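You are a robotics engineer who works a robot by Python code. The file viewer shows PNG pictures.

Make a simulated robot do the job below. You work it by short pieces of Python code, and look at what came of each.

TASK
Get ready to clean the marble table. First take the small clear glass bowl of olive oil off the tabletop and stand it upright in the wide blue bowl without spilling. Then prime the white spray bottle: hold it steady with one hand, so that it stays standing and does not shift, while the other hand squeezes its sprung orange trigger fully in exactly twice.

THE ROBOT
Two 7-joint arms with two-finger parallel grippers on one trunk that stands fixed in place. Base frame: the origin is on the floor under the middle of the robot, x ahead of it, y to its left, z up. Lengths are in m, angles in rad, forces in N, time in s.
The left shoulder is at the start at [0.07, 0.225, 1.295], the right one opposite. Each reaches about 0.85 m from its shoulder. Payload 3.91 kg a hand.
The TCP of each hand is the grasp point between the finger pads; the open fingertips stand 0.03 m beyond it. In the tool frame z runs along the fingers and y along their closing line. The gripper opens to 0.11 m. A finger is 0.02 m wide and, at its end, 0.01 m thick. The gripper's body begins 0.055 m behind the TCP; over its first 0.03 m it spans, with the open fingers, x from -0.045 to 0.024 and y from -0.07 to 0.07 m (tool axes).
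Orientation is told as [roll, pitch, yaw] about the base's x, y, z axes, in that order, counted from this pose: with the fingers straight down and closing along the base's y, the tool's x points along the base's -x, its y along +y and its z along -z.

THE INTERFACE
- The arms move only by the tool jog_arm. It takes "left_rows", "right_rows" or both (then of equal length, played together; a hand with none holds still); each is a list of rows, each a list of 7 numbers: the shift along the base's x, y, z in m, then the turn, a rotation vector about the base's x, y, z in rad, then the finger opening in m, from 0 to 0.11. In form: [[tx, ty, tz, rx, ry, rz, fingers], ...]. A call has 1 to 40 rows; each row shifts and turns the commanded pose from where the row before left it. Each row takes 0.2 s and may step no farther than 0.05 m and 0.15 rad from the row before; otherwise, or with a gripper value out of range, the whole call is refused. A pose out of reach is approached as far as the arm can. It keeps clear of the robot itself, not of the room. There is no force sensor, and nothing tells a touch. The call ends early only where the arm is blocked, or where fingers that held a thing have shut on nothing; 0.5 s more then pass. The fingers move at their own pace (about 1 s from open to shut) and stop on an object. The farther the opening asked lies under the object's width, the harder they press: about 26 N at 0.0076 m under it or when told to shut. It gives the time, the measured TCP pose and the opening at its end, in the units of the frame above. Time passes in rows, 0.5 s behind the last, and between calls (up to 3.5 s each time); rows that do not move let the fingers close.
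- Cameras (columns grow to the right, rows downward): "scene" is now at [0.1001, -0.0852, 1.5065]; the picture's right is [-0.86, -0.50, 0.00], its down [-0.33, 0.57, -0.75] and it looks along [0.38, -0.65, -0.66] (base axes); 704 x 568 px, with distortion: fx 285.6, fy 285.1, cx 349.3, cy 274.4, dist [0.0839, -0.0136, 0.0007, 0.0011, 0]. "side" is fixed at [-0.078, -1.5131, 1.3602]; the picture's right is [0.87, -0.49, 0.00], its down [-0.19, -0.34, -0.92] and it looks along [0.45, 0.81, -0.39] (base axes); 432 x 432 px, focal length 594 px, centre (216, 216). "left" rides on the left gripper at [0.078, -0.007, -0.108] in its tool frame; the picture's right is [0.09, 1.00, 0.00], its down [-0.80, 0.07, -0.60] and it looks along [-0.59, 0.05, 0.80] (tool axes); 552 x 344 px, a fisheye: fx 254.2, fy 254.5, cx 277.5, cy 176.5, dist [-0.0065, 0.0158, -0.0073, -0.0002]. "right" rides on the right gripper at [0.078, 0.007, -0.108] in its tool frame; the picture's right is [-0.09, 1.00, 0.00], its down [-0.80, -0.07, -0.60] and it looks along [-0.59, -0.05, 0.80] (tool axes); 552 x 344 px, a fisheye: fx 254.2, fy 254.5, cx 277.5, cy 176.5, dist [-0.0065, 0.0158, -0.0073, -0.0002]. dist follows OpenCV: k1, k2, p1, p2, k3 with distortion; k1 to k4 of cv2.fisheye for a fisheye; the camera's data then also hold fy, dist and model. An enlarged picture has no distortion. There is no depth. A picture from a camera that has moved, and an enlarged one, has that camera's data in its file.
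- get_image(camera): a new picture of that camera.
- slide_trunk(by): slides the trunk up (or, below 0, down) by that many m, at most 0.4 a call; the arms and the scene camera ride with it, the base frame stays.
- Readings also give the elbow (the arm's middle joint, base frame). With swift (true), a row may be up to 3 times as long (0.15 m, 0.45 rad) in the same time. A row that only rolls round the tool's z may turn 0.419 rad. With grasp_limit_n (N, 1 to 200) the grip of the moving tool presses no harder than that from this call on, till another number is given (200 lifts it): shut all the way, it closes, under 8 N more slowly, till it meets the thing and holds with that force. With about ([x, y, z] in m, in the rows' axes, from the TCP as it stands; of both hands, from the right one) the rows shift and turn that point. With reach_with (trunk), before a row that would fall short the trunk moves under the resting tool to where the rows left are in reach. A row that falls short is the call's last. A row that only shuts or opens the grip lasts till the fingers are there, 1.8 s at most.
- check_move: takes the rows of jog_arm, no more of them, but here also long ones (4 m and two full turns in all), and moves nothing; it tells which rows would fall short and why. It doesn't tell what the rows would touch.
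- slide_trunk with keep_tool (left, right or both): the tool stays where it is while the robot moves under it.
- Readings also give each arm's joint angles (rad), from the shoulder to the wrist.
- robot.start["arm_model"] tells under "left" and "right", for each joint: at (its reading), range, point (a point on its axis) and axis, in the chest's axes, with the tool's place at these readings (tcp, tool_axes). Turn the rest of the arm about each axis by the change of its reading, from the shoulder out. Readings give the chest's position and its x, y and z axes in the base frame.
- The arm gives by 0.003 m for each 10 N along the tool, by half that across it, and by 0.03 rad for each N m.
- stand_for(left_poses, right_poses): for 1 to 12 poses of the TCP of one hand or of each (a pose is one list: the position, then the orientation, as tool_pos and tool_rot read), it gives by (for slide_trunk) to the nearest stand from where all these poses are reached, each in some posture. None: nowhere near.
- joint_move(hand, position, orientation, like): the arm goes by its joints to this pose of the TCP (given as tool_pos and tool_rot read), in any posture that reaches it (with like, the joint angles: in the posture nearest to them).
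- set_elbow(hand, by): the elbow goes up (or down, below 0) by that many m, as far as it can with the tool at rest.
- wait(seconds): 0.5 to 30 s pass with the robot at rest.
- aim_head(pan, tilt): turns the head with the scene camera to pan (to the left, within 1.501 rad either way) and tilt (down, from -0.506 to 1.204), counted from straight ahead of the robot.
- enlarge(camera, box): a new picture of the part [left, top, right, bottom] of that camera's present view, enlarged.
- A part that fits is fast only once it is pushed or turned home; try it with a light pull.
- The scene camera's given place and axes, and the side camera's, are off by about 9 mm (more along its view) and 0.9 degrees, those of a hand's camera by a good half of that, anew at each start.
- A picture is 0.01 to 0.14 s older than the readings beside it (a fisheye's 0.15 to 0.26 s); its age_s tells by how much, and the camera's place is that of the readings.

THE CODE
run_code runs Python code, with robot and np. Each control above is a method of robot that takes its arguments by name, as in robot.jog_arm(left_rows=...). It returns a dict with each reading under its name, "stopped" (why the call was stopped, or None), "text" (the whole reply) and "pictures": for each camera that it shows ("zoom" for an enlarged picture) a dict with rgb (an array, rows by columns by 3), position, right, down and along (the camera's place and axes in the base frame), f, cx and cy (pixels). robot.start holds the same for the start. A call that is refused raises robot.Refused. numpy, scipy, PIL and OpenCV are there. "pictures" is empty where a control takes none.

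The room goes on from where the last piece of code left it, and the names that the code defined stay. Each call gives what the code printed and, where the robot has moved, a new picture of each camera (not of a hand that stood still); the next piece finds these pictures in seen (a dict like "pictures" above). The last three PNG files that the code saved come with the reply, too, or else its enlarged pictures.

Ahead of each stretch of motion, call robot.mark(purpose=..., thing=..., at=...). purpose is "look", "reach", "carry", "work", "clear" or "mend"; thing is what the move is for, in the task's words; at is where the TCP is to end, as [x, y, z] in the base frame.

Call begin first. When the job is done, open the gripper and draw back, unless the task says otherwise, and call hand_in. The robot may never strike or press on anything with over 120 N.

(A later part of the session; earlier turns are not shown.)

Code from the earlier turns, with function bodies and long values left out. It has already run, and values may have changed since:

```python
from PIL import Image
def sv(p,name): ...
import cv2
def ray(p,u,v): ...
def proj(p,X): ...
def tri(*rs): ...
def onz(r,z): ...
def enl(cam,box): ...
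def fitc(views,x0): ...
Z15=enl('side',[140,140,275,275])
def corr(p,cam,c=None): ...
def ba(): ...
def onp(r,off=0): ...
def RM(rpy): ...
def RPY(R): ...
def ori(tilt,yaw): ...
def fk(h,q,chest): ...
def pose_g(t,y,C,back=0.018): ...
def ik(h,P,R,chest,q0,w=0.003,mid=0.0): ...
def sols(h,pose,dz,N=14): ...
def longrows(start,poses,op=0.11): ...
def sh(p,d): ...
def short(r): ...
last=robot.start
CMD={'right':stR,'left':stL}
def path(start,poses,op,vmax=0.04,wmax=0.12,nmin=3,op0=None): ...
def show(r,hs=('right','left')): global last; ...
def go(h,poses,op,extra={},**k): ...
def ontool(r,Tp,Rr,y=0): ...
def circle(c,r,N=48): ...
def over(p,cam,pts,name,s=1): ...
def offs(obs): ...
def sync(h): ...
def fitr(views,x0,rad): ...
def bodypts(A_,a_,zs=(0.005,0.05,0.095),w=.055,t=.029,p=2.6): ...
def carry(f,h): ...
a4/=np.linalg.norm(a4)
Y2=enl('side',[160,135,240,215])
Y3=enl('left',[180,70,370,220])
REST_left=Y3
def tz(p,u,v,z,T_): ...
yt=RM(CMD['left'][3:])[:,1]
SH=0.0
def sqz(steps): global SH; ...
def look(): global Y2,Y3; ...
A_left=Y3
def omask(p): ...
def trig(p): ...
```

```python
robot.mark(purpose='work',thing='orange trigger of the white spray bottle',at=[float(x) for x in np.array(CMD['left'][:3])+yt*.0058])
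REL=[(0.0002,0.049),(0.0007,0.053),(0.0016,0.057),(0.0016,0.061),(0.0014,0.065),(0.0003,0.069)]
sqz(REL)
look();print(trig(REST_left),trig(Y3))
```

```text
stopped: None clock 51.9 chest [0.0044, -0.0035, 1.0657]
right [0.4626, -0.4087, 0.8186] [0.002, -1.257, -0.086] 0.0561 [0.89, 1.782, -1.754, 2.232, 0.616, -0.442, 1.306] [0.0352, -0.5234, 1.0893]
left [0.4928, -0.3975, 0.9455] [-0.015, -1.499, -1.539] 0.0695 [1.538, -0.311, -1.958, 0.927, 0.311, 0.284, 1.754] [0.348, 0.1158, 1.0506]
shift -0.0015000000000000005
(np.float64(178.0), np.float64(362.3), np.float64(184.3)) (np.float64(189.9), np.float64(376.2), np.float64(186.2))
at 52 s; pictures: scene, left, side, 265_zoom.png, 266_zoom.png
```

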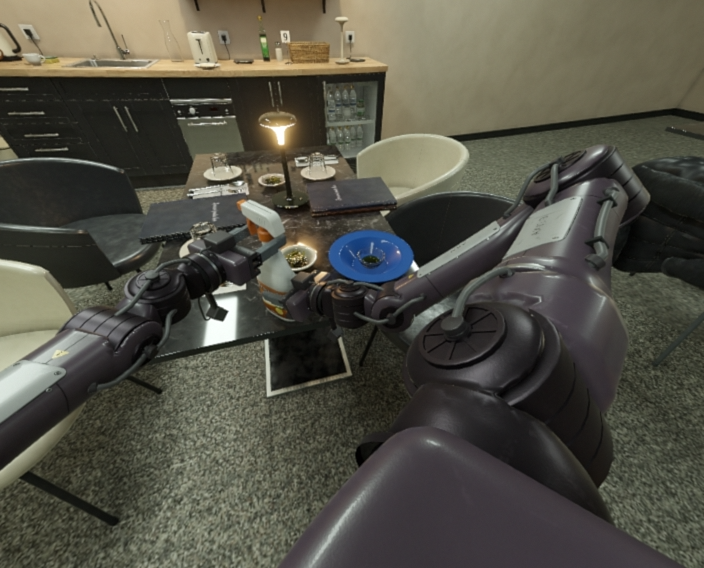

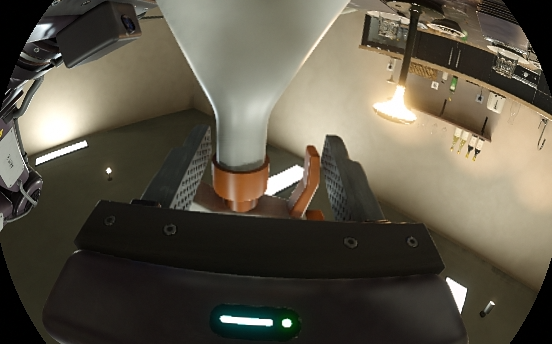

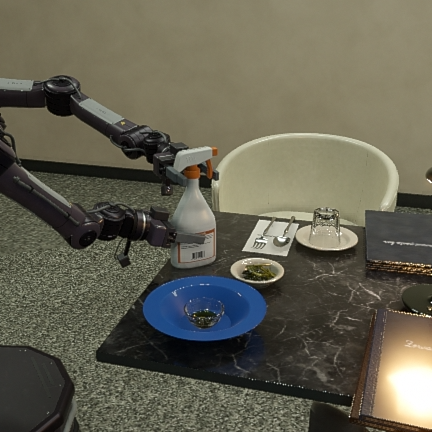

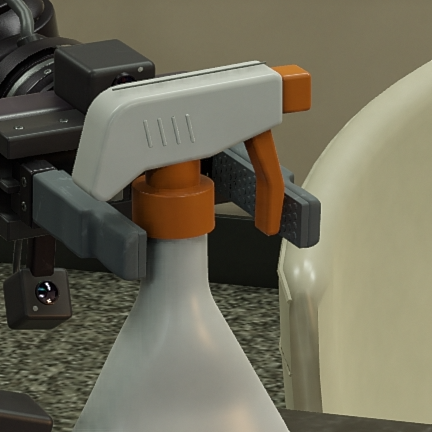

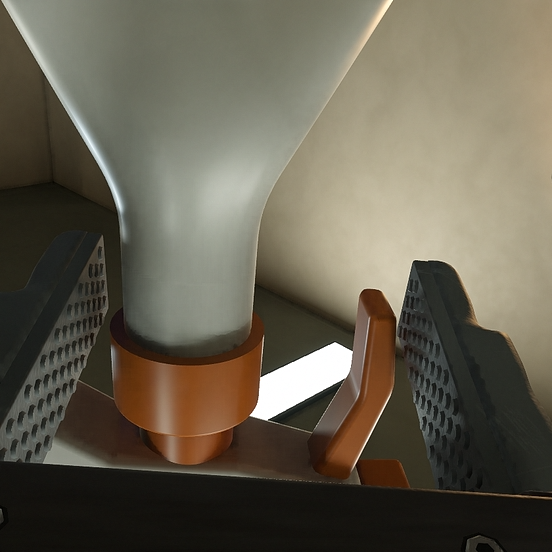

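```python
robot.mark(purpose='work',thing='orange trigger of the white spray bottle',at=[float(x) for x in np.array(CMD['left'][:3])-yt*.0053])
sqz([(0,0.062),(-0.0002,0.058),(-0.0012,0.054),(-0.0016,0.050),(-0.0015,0.045),(-0.0008,0.036),(0,0.036)])
look();print(trig(A_left),trig(Y3))
```

```text
stopped: None clock 54.1 chest [0.0046, -0.0037, 1.0657]
right [0.4625, -0.4086, 0.8186] [0.003, -1.26, -0.088] 0.0561 [0.89, 1.78, -1.756, 2.232, 0.623, -0.442, 1.302] [0.0338, -0.5235, 1.092]
left [0.4874, -0.3957, 0.9467] [-0.105, -1.495, -1.449] 0.0517 [1.541, -0.302, -1.953, 0.956, 0.305, 0.269, 1.752] [0.3513, 0.1165, 1.0496]
shift -0.0068000000000000005
(np.float64(211.4), np.float64(324.9), np.float64(113.5)) (np.float64(210.6), np.float64(329.8), np.float64(119.3))
at 54 s; pictures: scene, left, side, 270_zoom.png, 271_zoom.png
```

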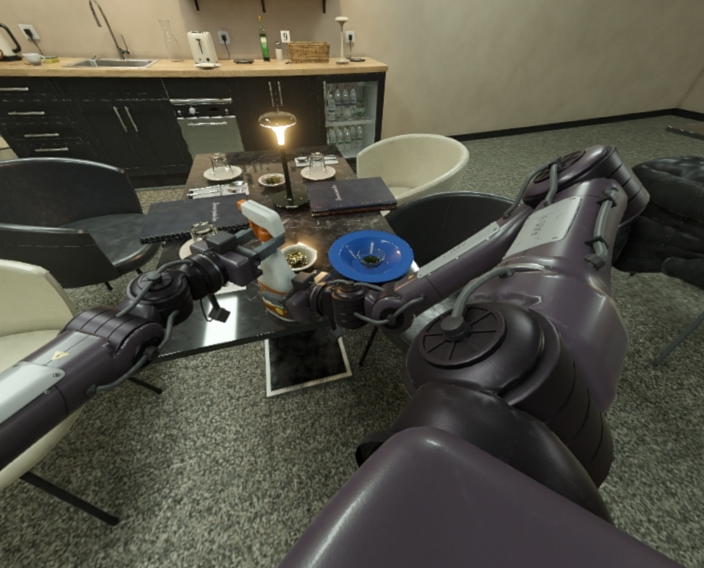

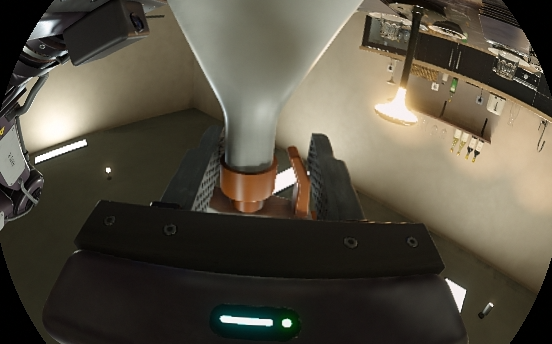

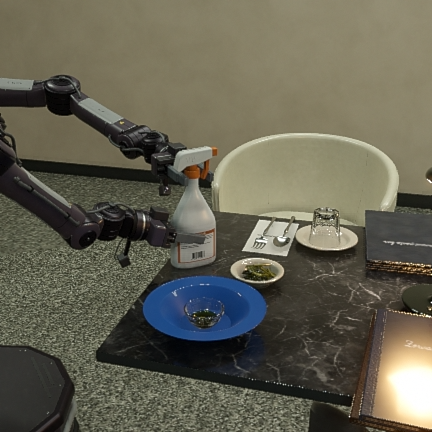

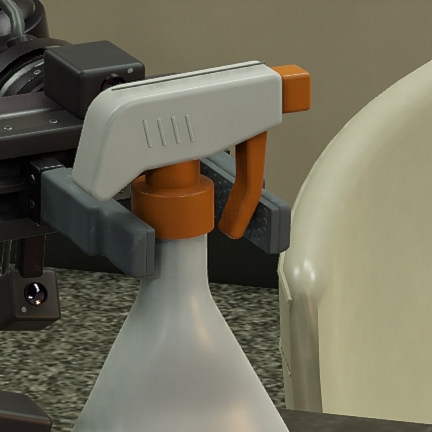

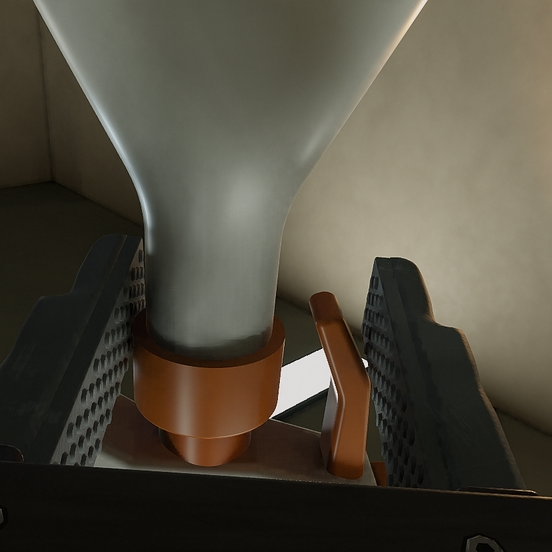

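```python
import glob,os
print(sorted(glob.glob('*zoom*'))[-14:],os.getcwd())
def load(nm):
    f=glob.glob('**/'+nm+'_zoom.png',recursive=True)+glob.glob('../**/'+nm+'_zoom.png',recursive=True)
    return np.array(Image.open(f[0]).convert('RGB'))
states={'rest':('245','246'),'part':('250','251'),'A':('255','256'),'B':('260','261'),'rest2':('265','266'),'C':('270','271')}
def om(im):
    im=im.astype(float);return np.clip(((im[...,0]-im[...,2])/(im[...,0]+im[...,2]+10)-.35)/.25,0,1)
crops=[]
for k,(s_,l_) in states.items():
    im=load(s_);m=om(im)
    # sub-pixel edges: collar's right edge, nozzle's right edge, trigger centre line
    def redge(v,u0,u1): return u0+m[v,u0:u1].sum()
    colr=np.mean([redge(v,200,217) for v in range(190,205)]);noz=np.mean([redge(v,295,320) for v in range(82,100)])
    vs=np.arange(205,226);cen=[(m[v,217:292]*np.arange(217,292)).sum()/m[v,217:292].sum() for v in vs]
    print(k,'collar',round(colr,2),'noz',round(noz,2),'trigger low rel',round(np.mean(cen)-colr,2))
    crops.append(cv2.resize(im[100:270,190:330],None,fx=2.5,fy=2.5,interpolation=cv2.INTER_CUBIC))
Image.fromarray(np.vstack([np.hstack(crops[:3]),np.hstack(crops[3:])])).save('o1.png')
Yz=enl('left',[265,135,335,215]);sv(Yz,'o2.png');Yz=enl('scene',[238,215,283,255]);sv(Yz,'o3.png')
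```

```text
[] /workdir/runs/start0
rest collar 213.75 noz 308.66 trigger low rel 52.8
part collar 213.3 noz 309.4 trigger low rel 30.72
A collar 210.78 noz 306.49 trigger low rel 23.26
B collar 212.15 noz 307.6 trigger low rel 23.06
rest2 collar 215.17 noz 310.59 trigger low rel 53.22
C collar 214.15 noz 310.17 trigger low rel 23.13
at 54 s; pictures: o1.png, o2.png, o3.png
```

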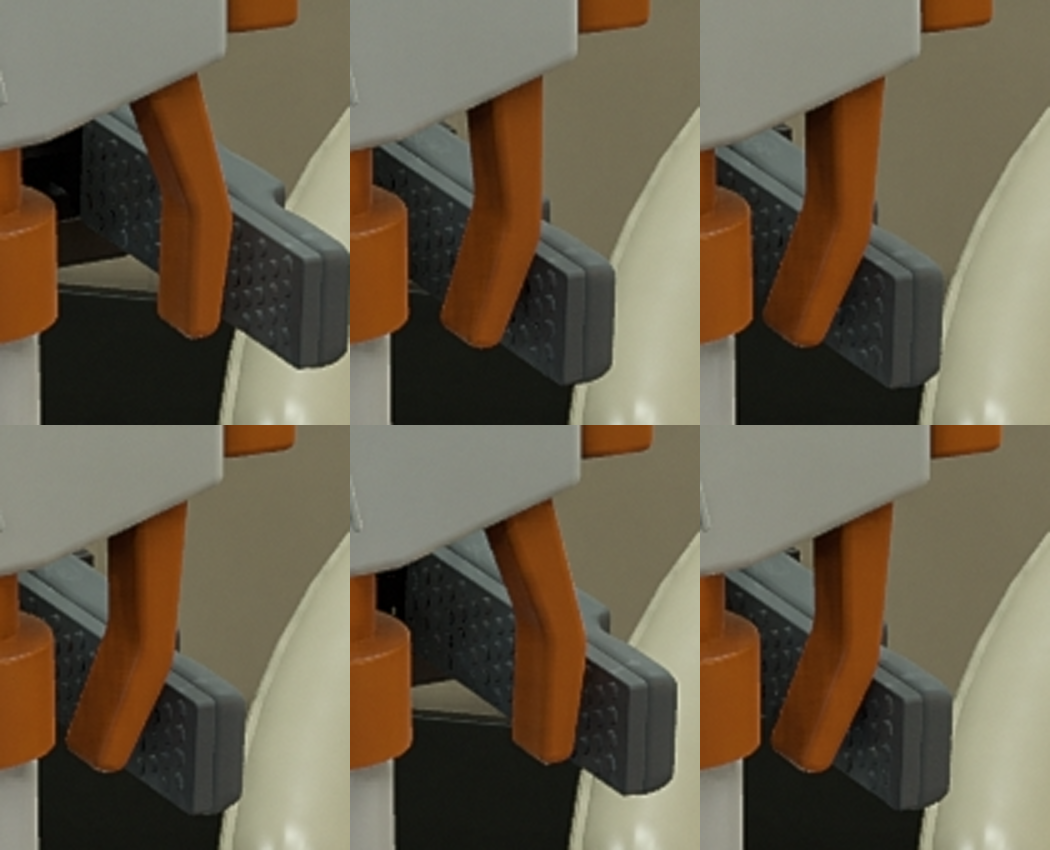

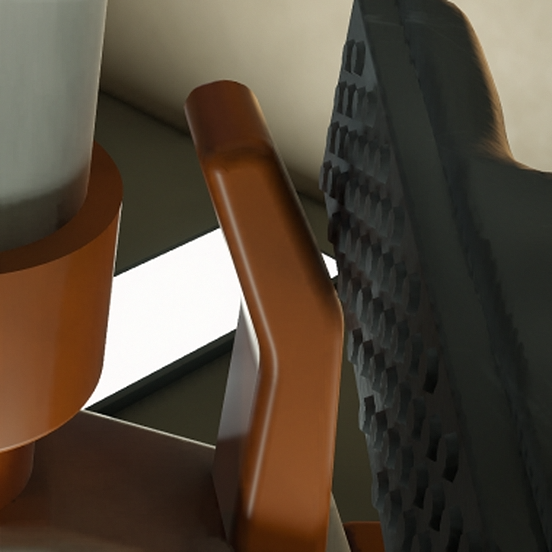

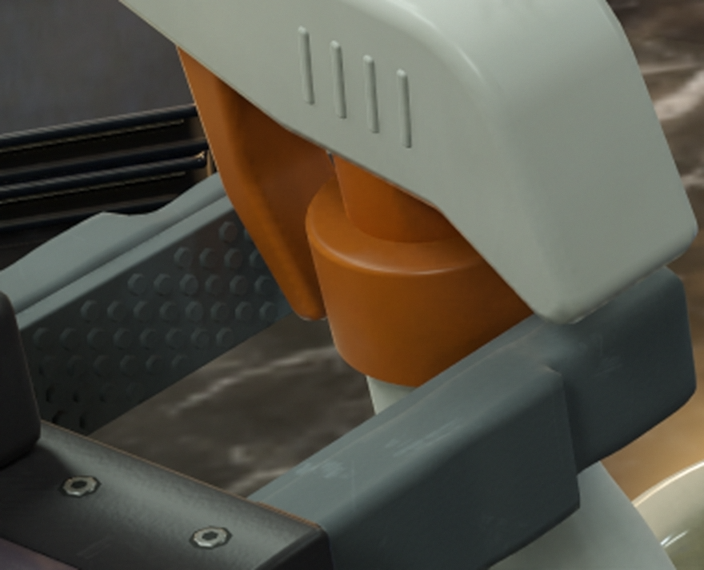

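```python
outL=sh(CMD['left'],yt*.0058-RM(CMD['left'][3:])[:,2]*0.12)
robot.mark(purpose='clear',thing='orange trigger of the white spray bottle',at=[float(x) for x in outL[:3]])
sqz([(0.0,0.049),(0.0005,0.053),(0.0015,0.057),(0.0016,0.061),(0.0014,0.068),(0.0008,0.078)])
if last['left_opening']>0.072:
    r=go('left',[outL],0.078,vmax=0.02)
look()
```

```text
stopped: None clock 56.5 chest [0.0043, -0.0035, 1.0657]
right [0.4624, -0.4087, 0.8186] [0.001, -1.256, -0.085] 0.056 [0.89, 1.782, -1.754, 2.232, 0.614, -0.442, 1.306] [0.0357, -0.5237, 1.0881]
left [0.4926, -0.3954, 0.9487] [0.0, -1.498, -1.554] 0.0786 [1.538, -0.307, -1.951, 0.932, 0.304, 0.284, 1.745] [0.3527, 0.117, 1.0477]
shift -0.001
stopped: None clock 58.7 chest [0.0044, -0.0024, 1.0647]
left [0.4912, -0.2754, 0.954] [0.001, -1.498, -1.556] 0.0786 [1.667, 0.089, -2.018, 1.419, 0.382, 0.218, 1.716] [0.3723, 0.2349, 1.0833]
at 59 s; pictures: scene, left, side, 279_zoom.png, 280_zoom.png
```

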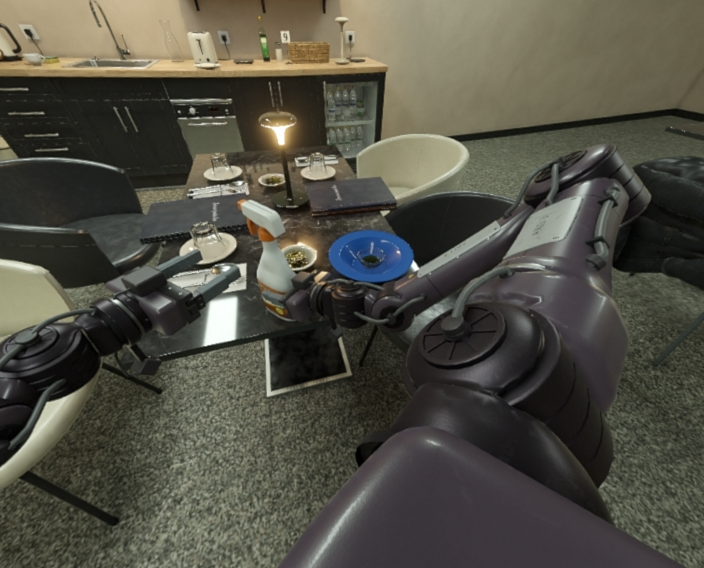

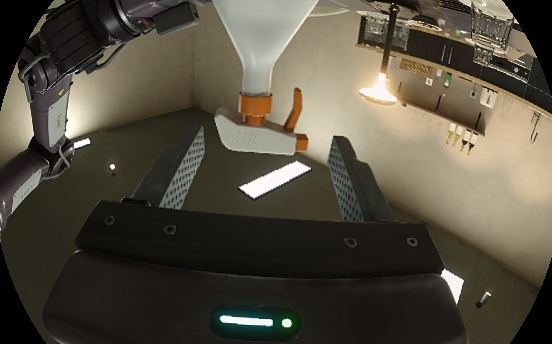

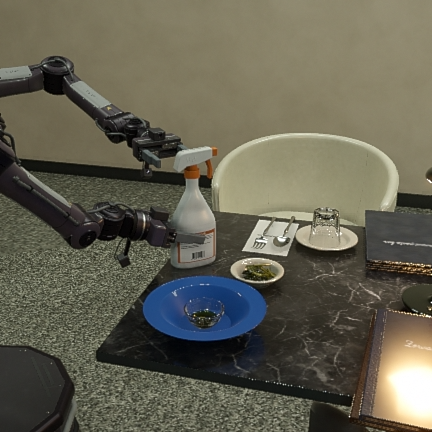

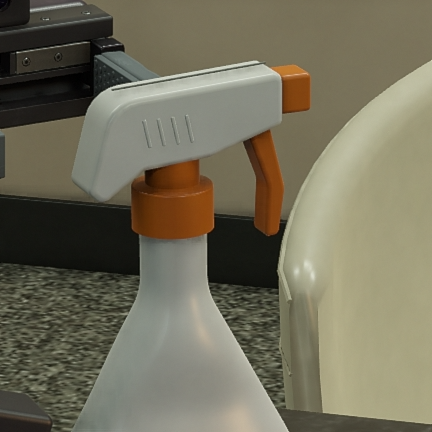

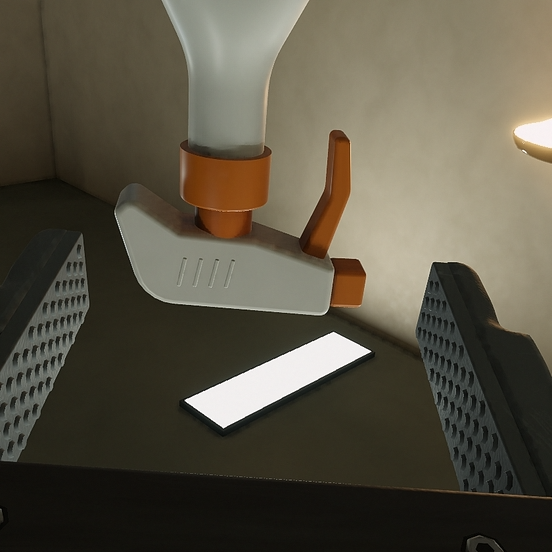

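```python
outR=sh(CMD['right'],-a4*0.092+[0,0,-0.002])
robot.mark(purpose='clear',thing='white spray bottle',at=[float(x) for x in outR[:3]])
r=robot.jog_arm(right_rows=[[0,0,0,0,0,0,0.10]]);show(r,('right',))
if last['right_opening']>0.09:
    r=go('right',[outR],0.11,vmax=0.011)
F1=enl('side',[140,140,275,275]);F2=enl('scene',[322,222,422,292]);F3=enl('side',[140,235,270,365])
Image.fromarray(np.hstack([Z15['rgb'],F1['rgb']]).astype(np.uint8)).save('o1.png');sv(F2,'o2.png');sv(F3,'o3.png')
```

```text
stopped: None clock 59.9 chest [0.0043, -0.0023, 1.0647]
right [0.4623, -0.4073, 0.8175] [0.003, -1.254, -0.087] 0.1002 [0.89, 1.784, -1.752, 2.232, 0.611, -0.44, 1.309] [0.0315, -0.5235, 1.0925]
stopped: None clock 62.4 chest [0.0036, -0.0025, 1.0663]
right [0.3708, -0.4012, 0.8151] [0.005, -1.254, -0.09] 0.11 [0.796, 1.946, -1.993, 2.4, 0.904, -0.278, 1.122] [-0.0037, -0.511, 1.1276]
at 62 s; pictures: scene, right, side, o1.png, o2.png, o3.png
```

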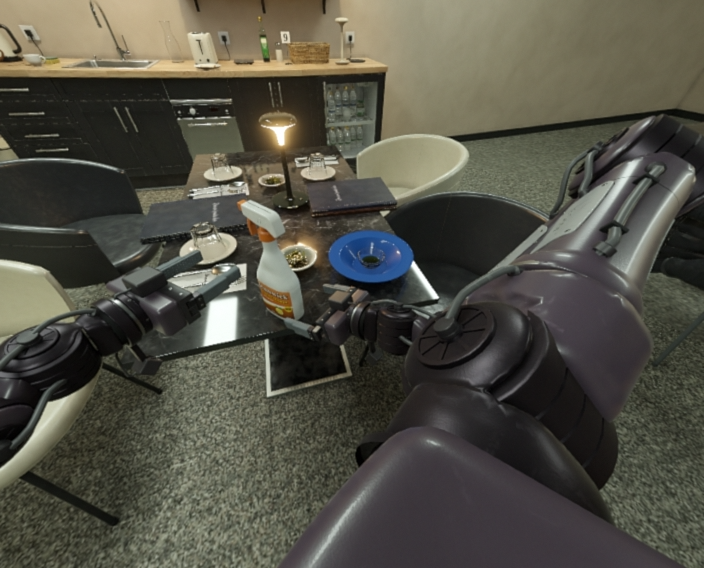

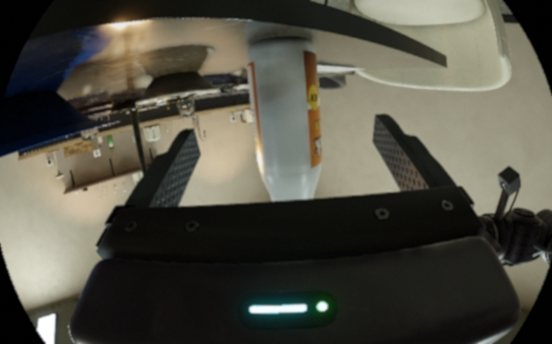

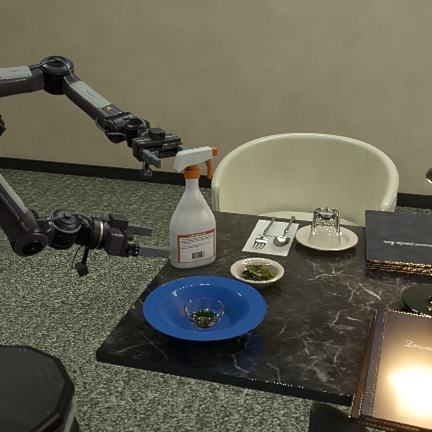

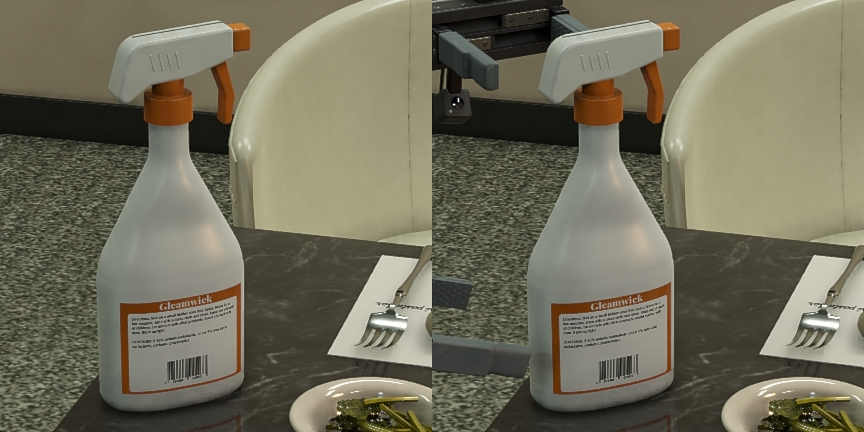

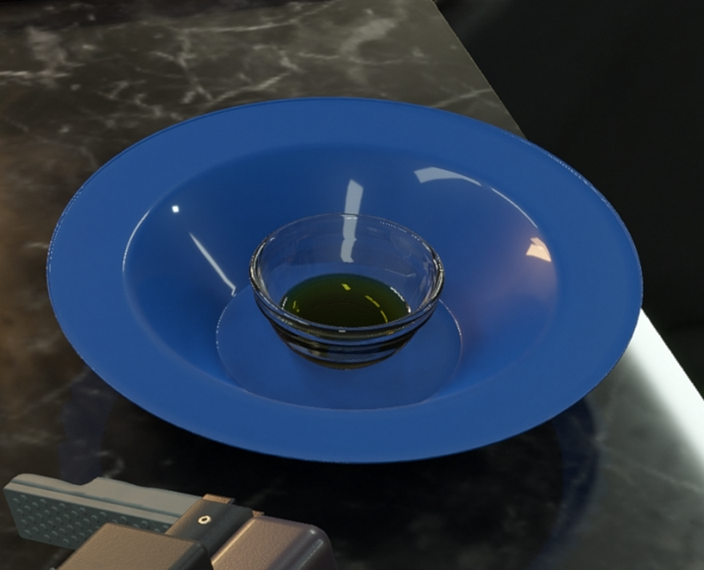

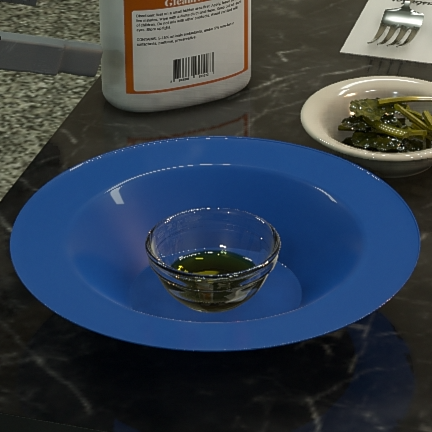

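Request:
hand_in()

```text
Handed in.
```

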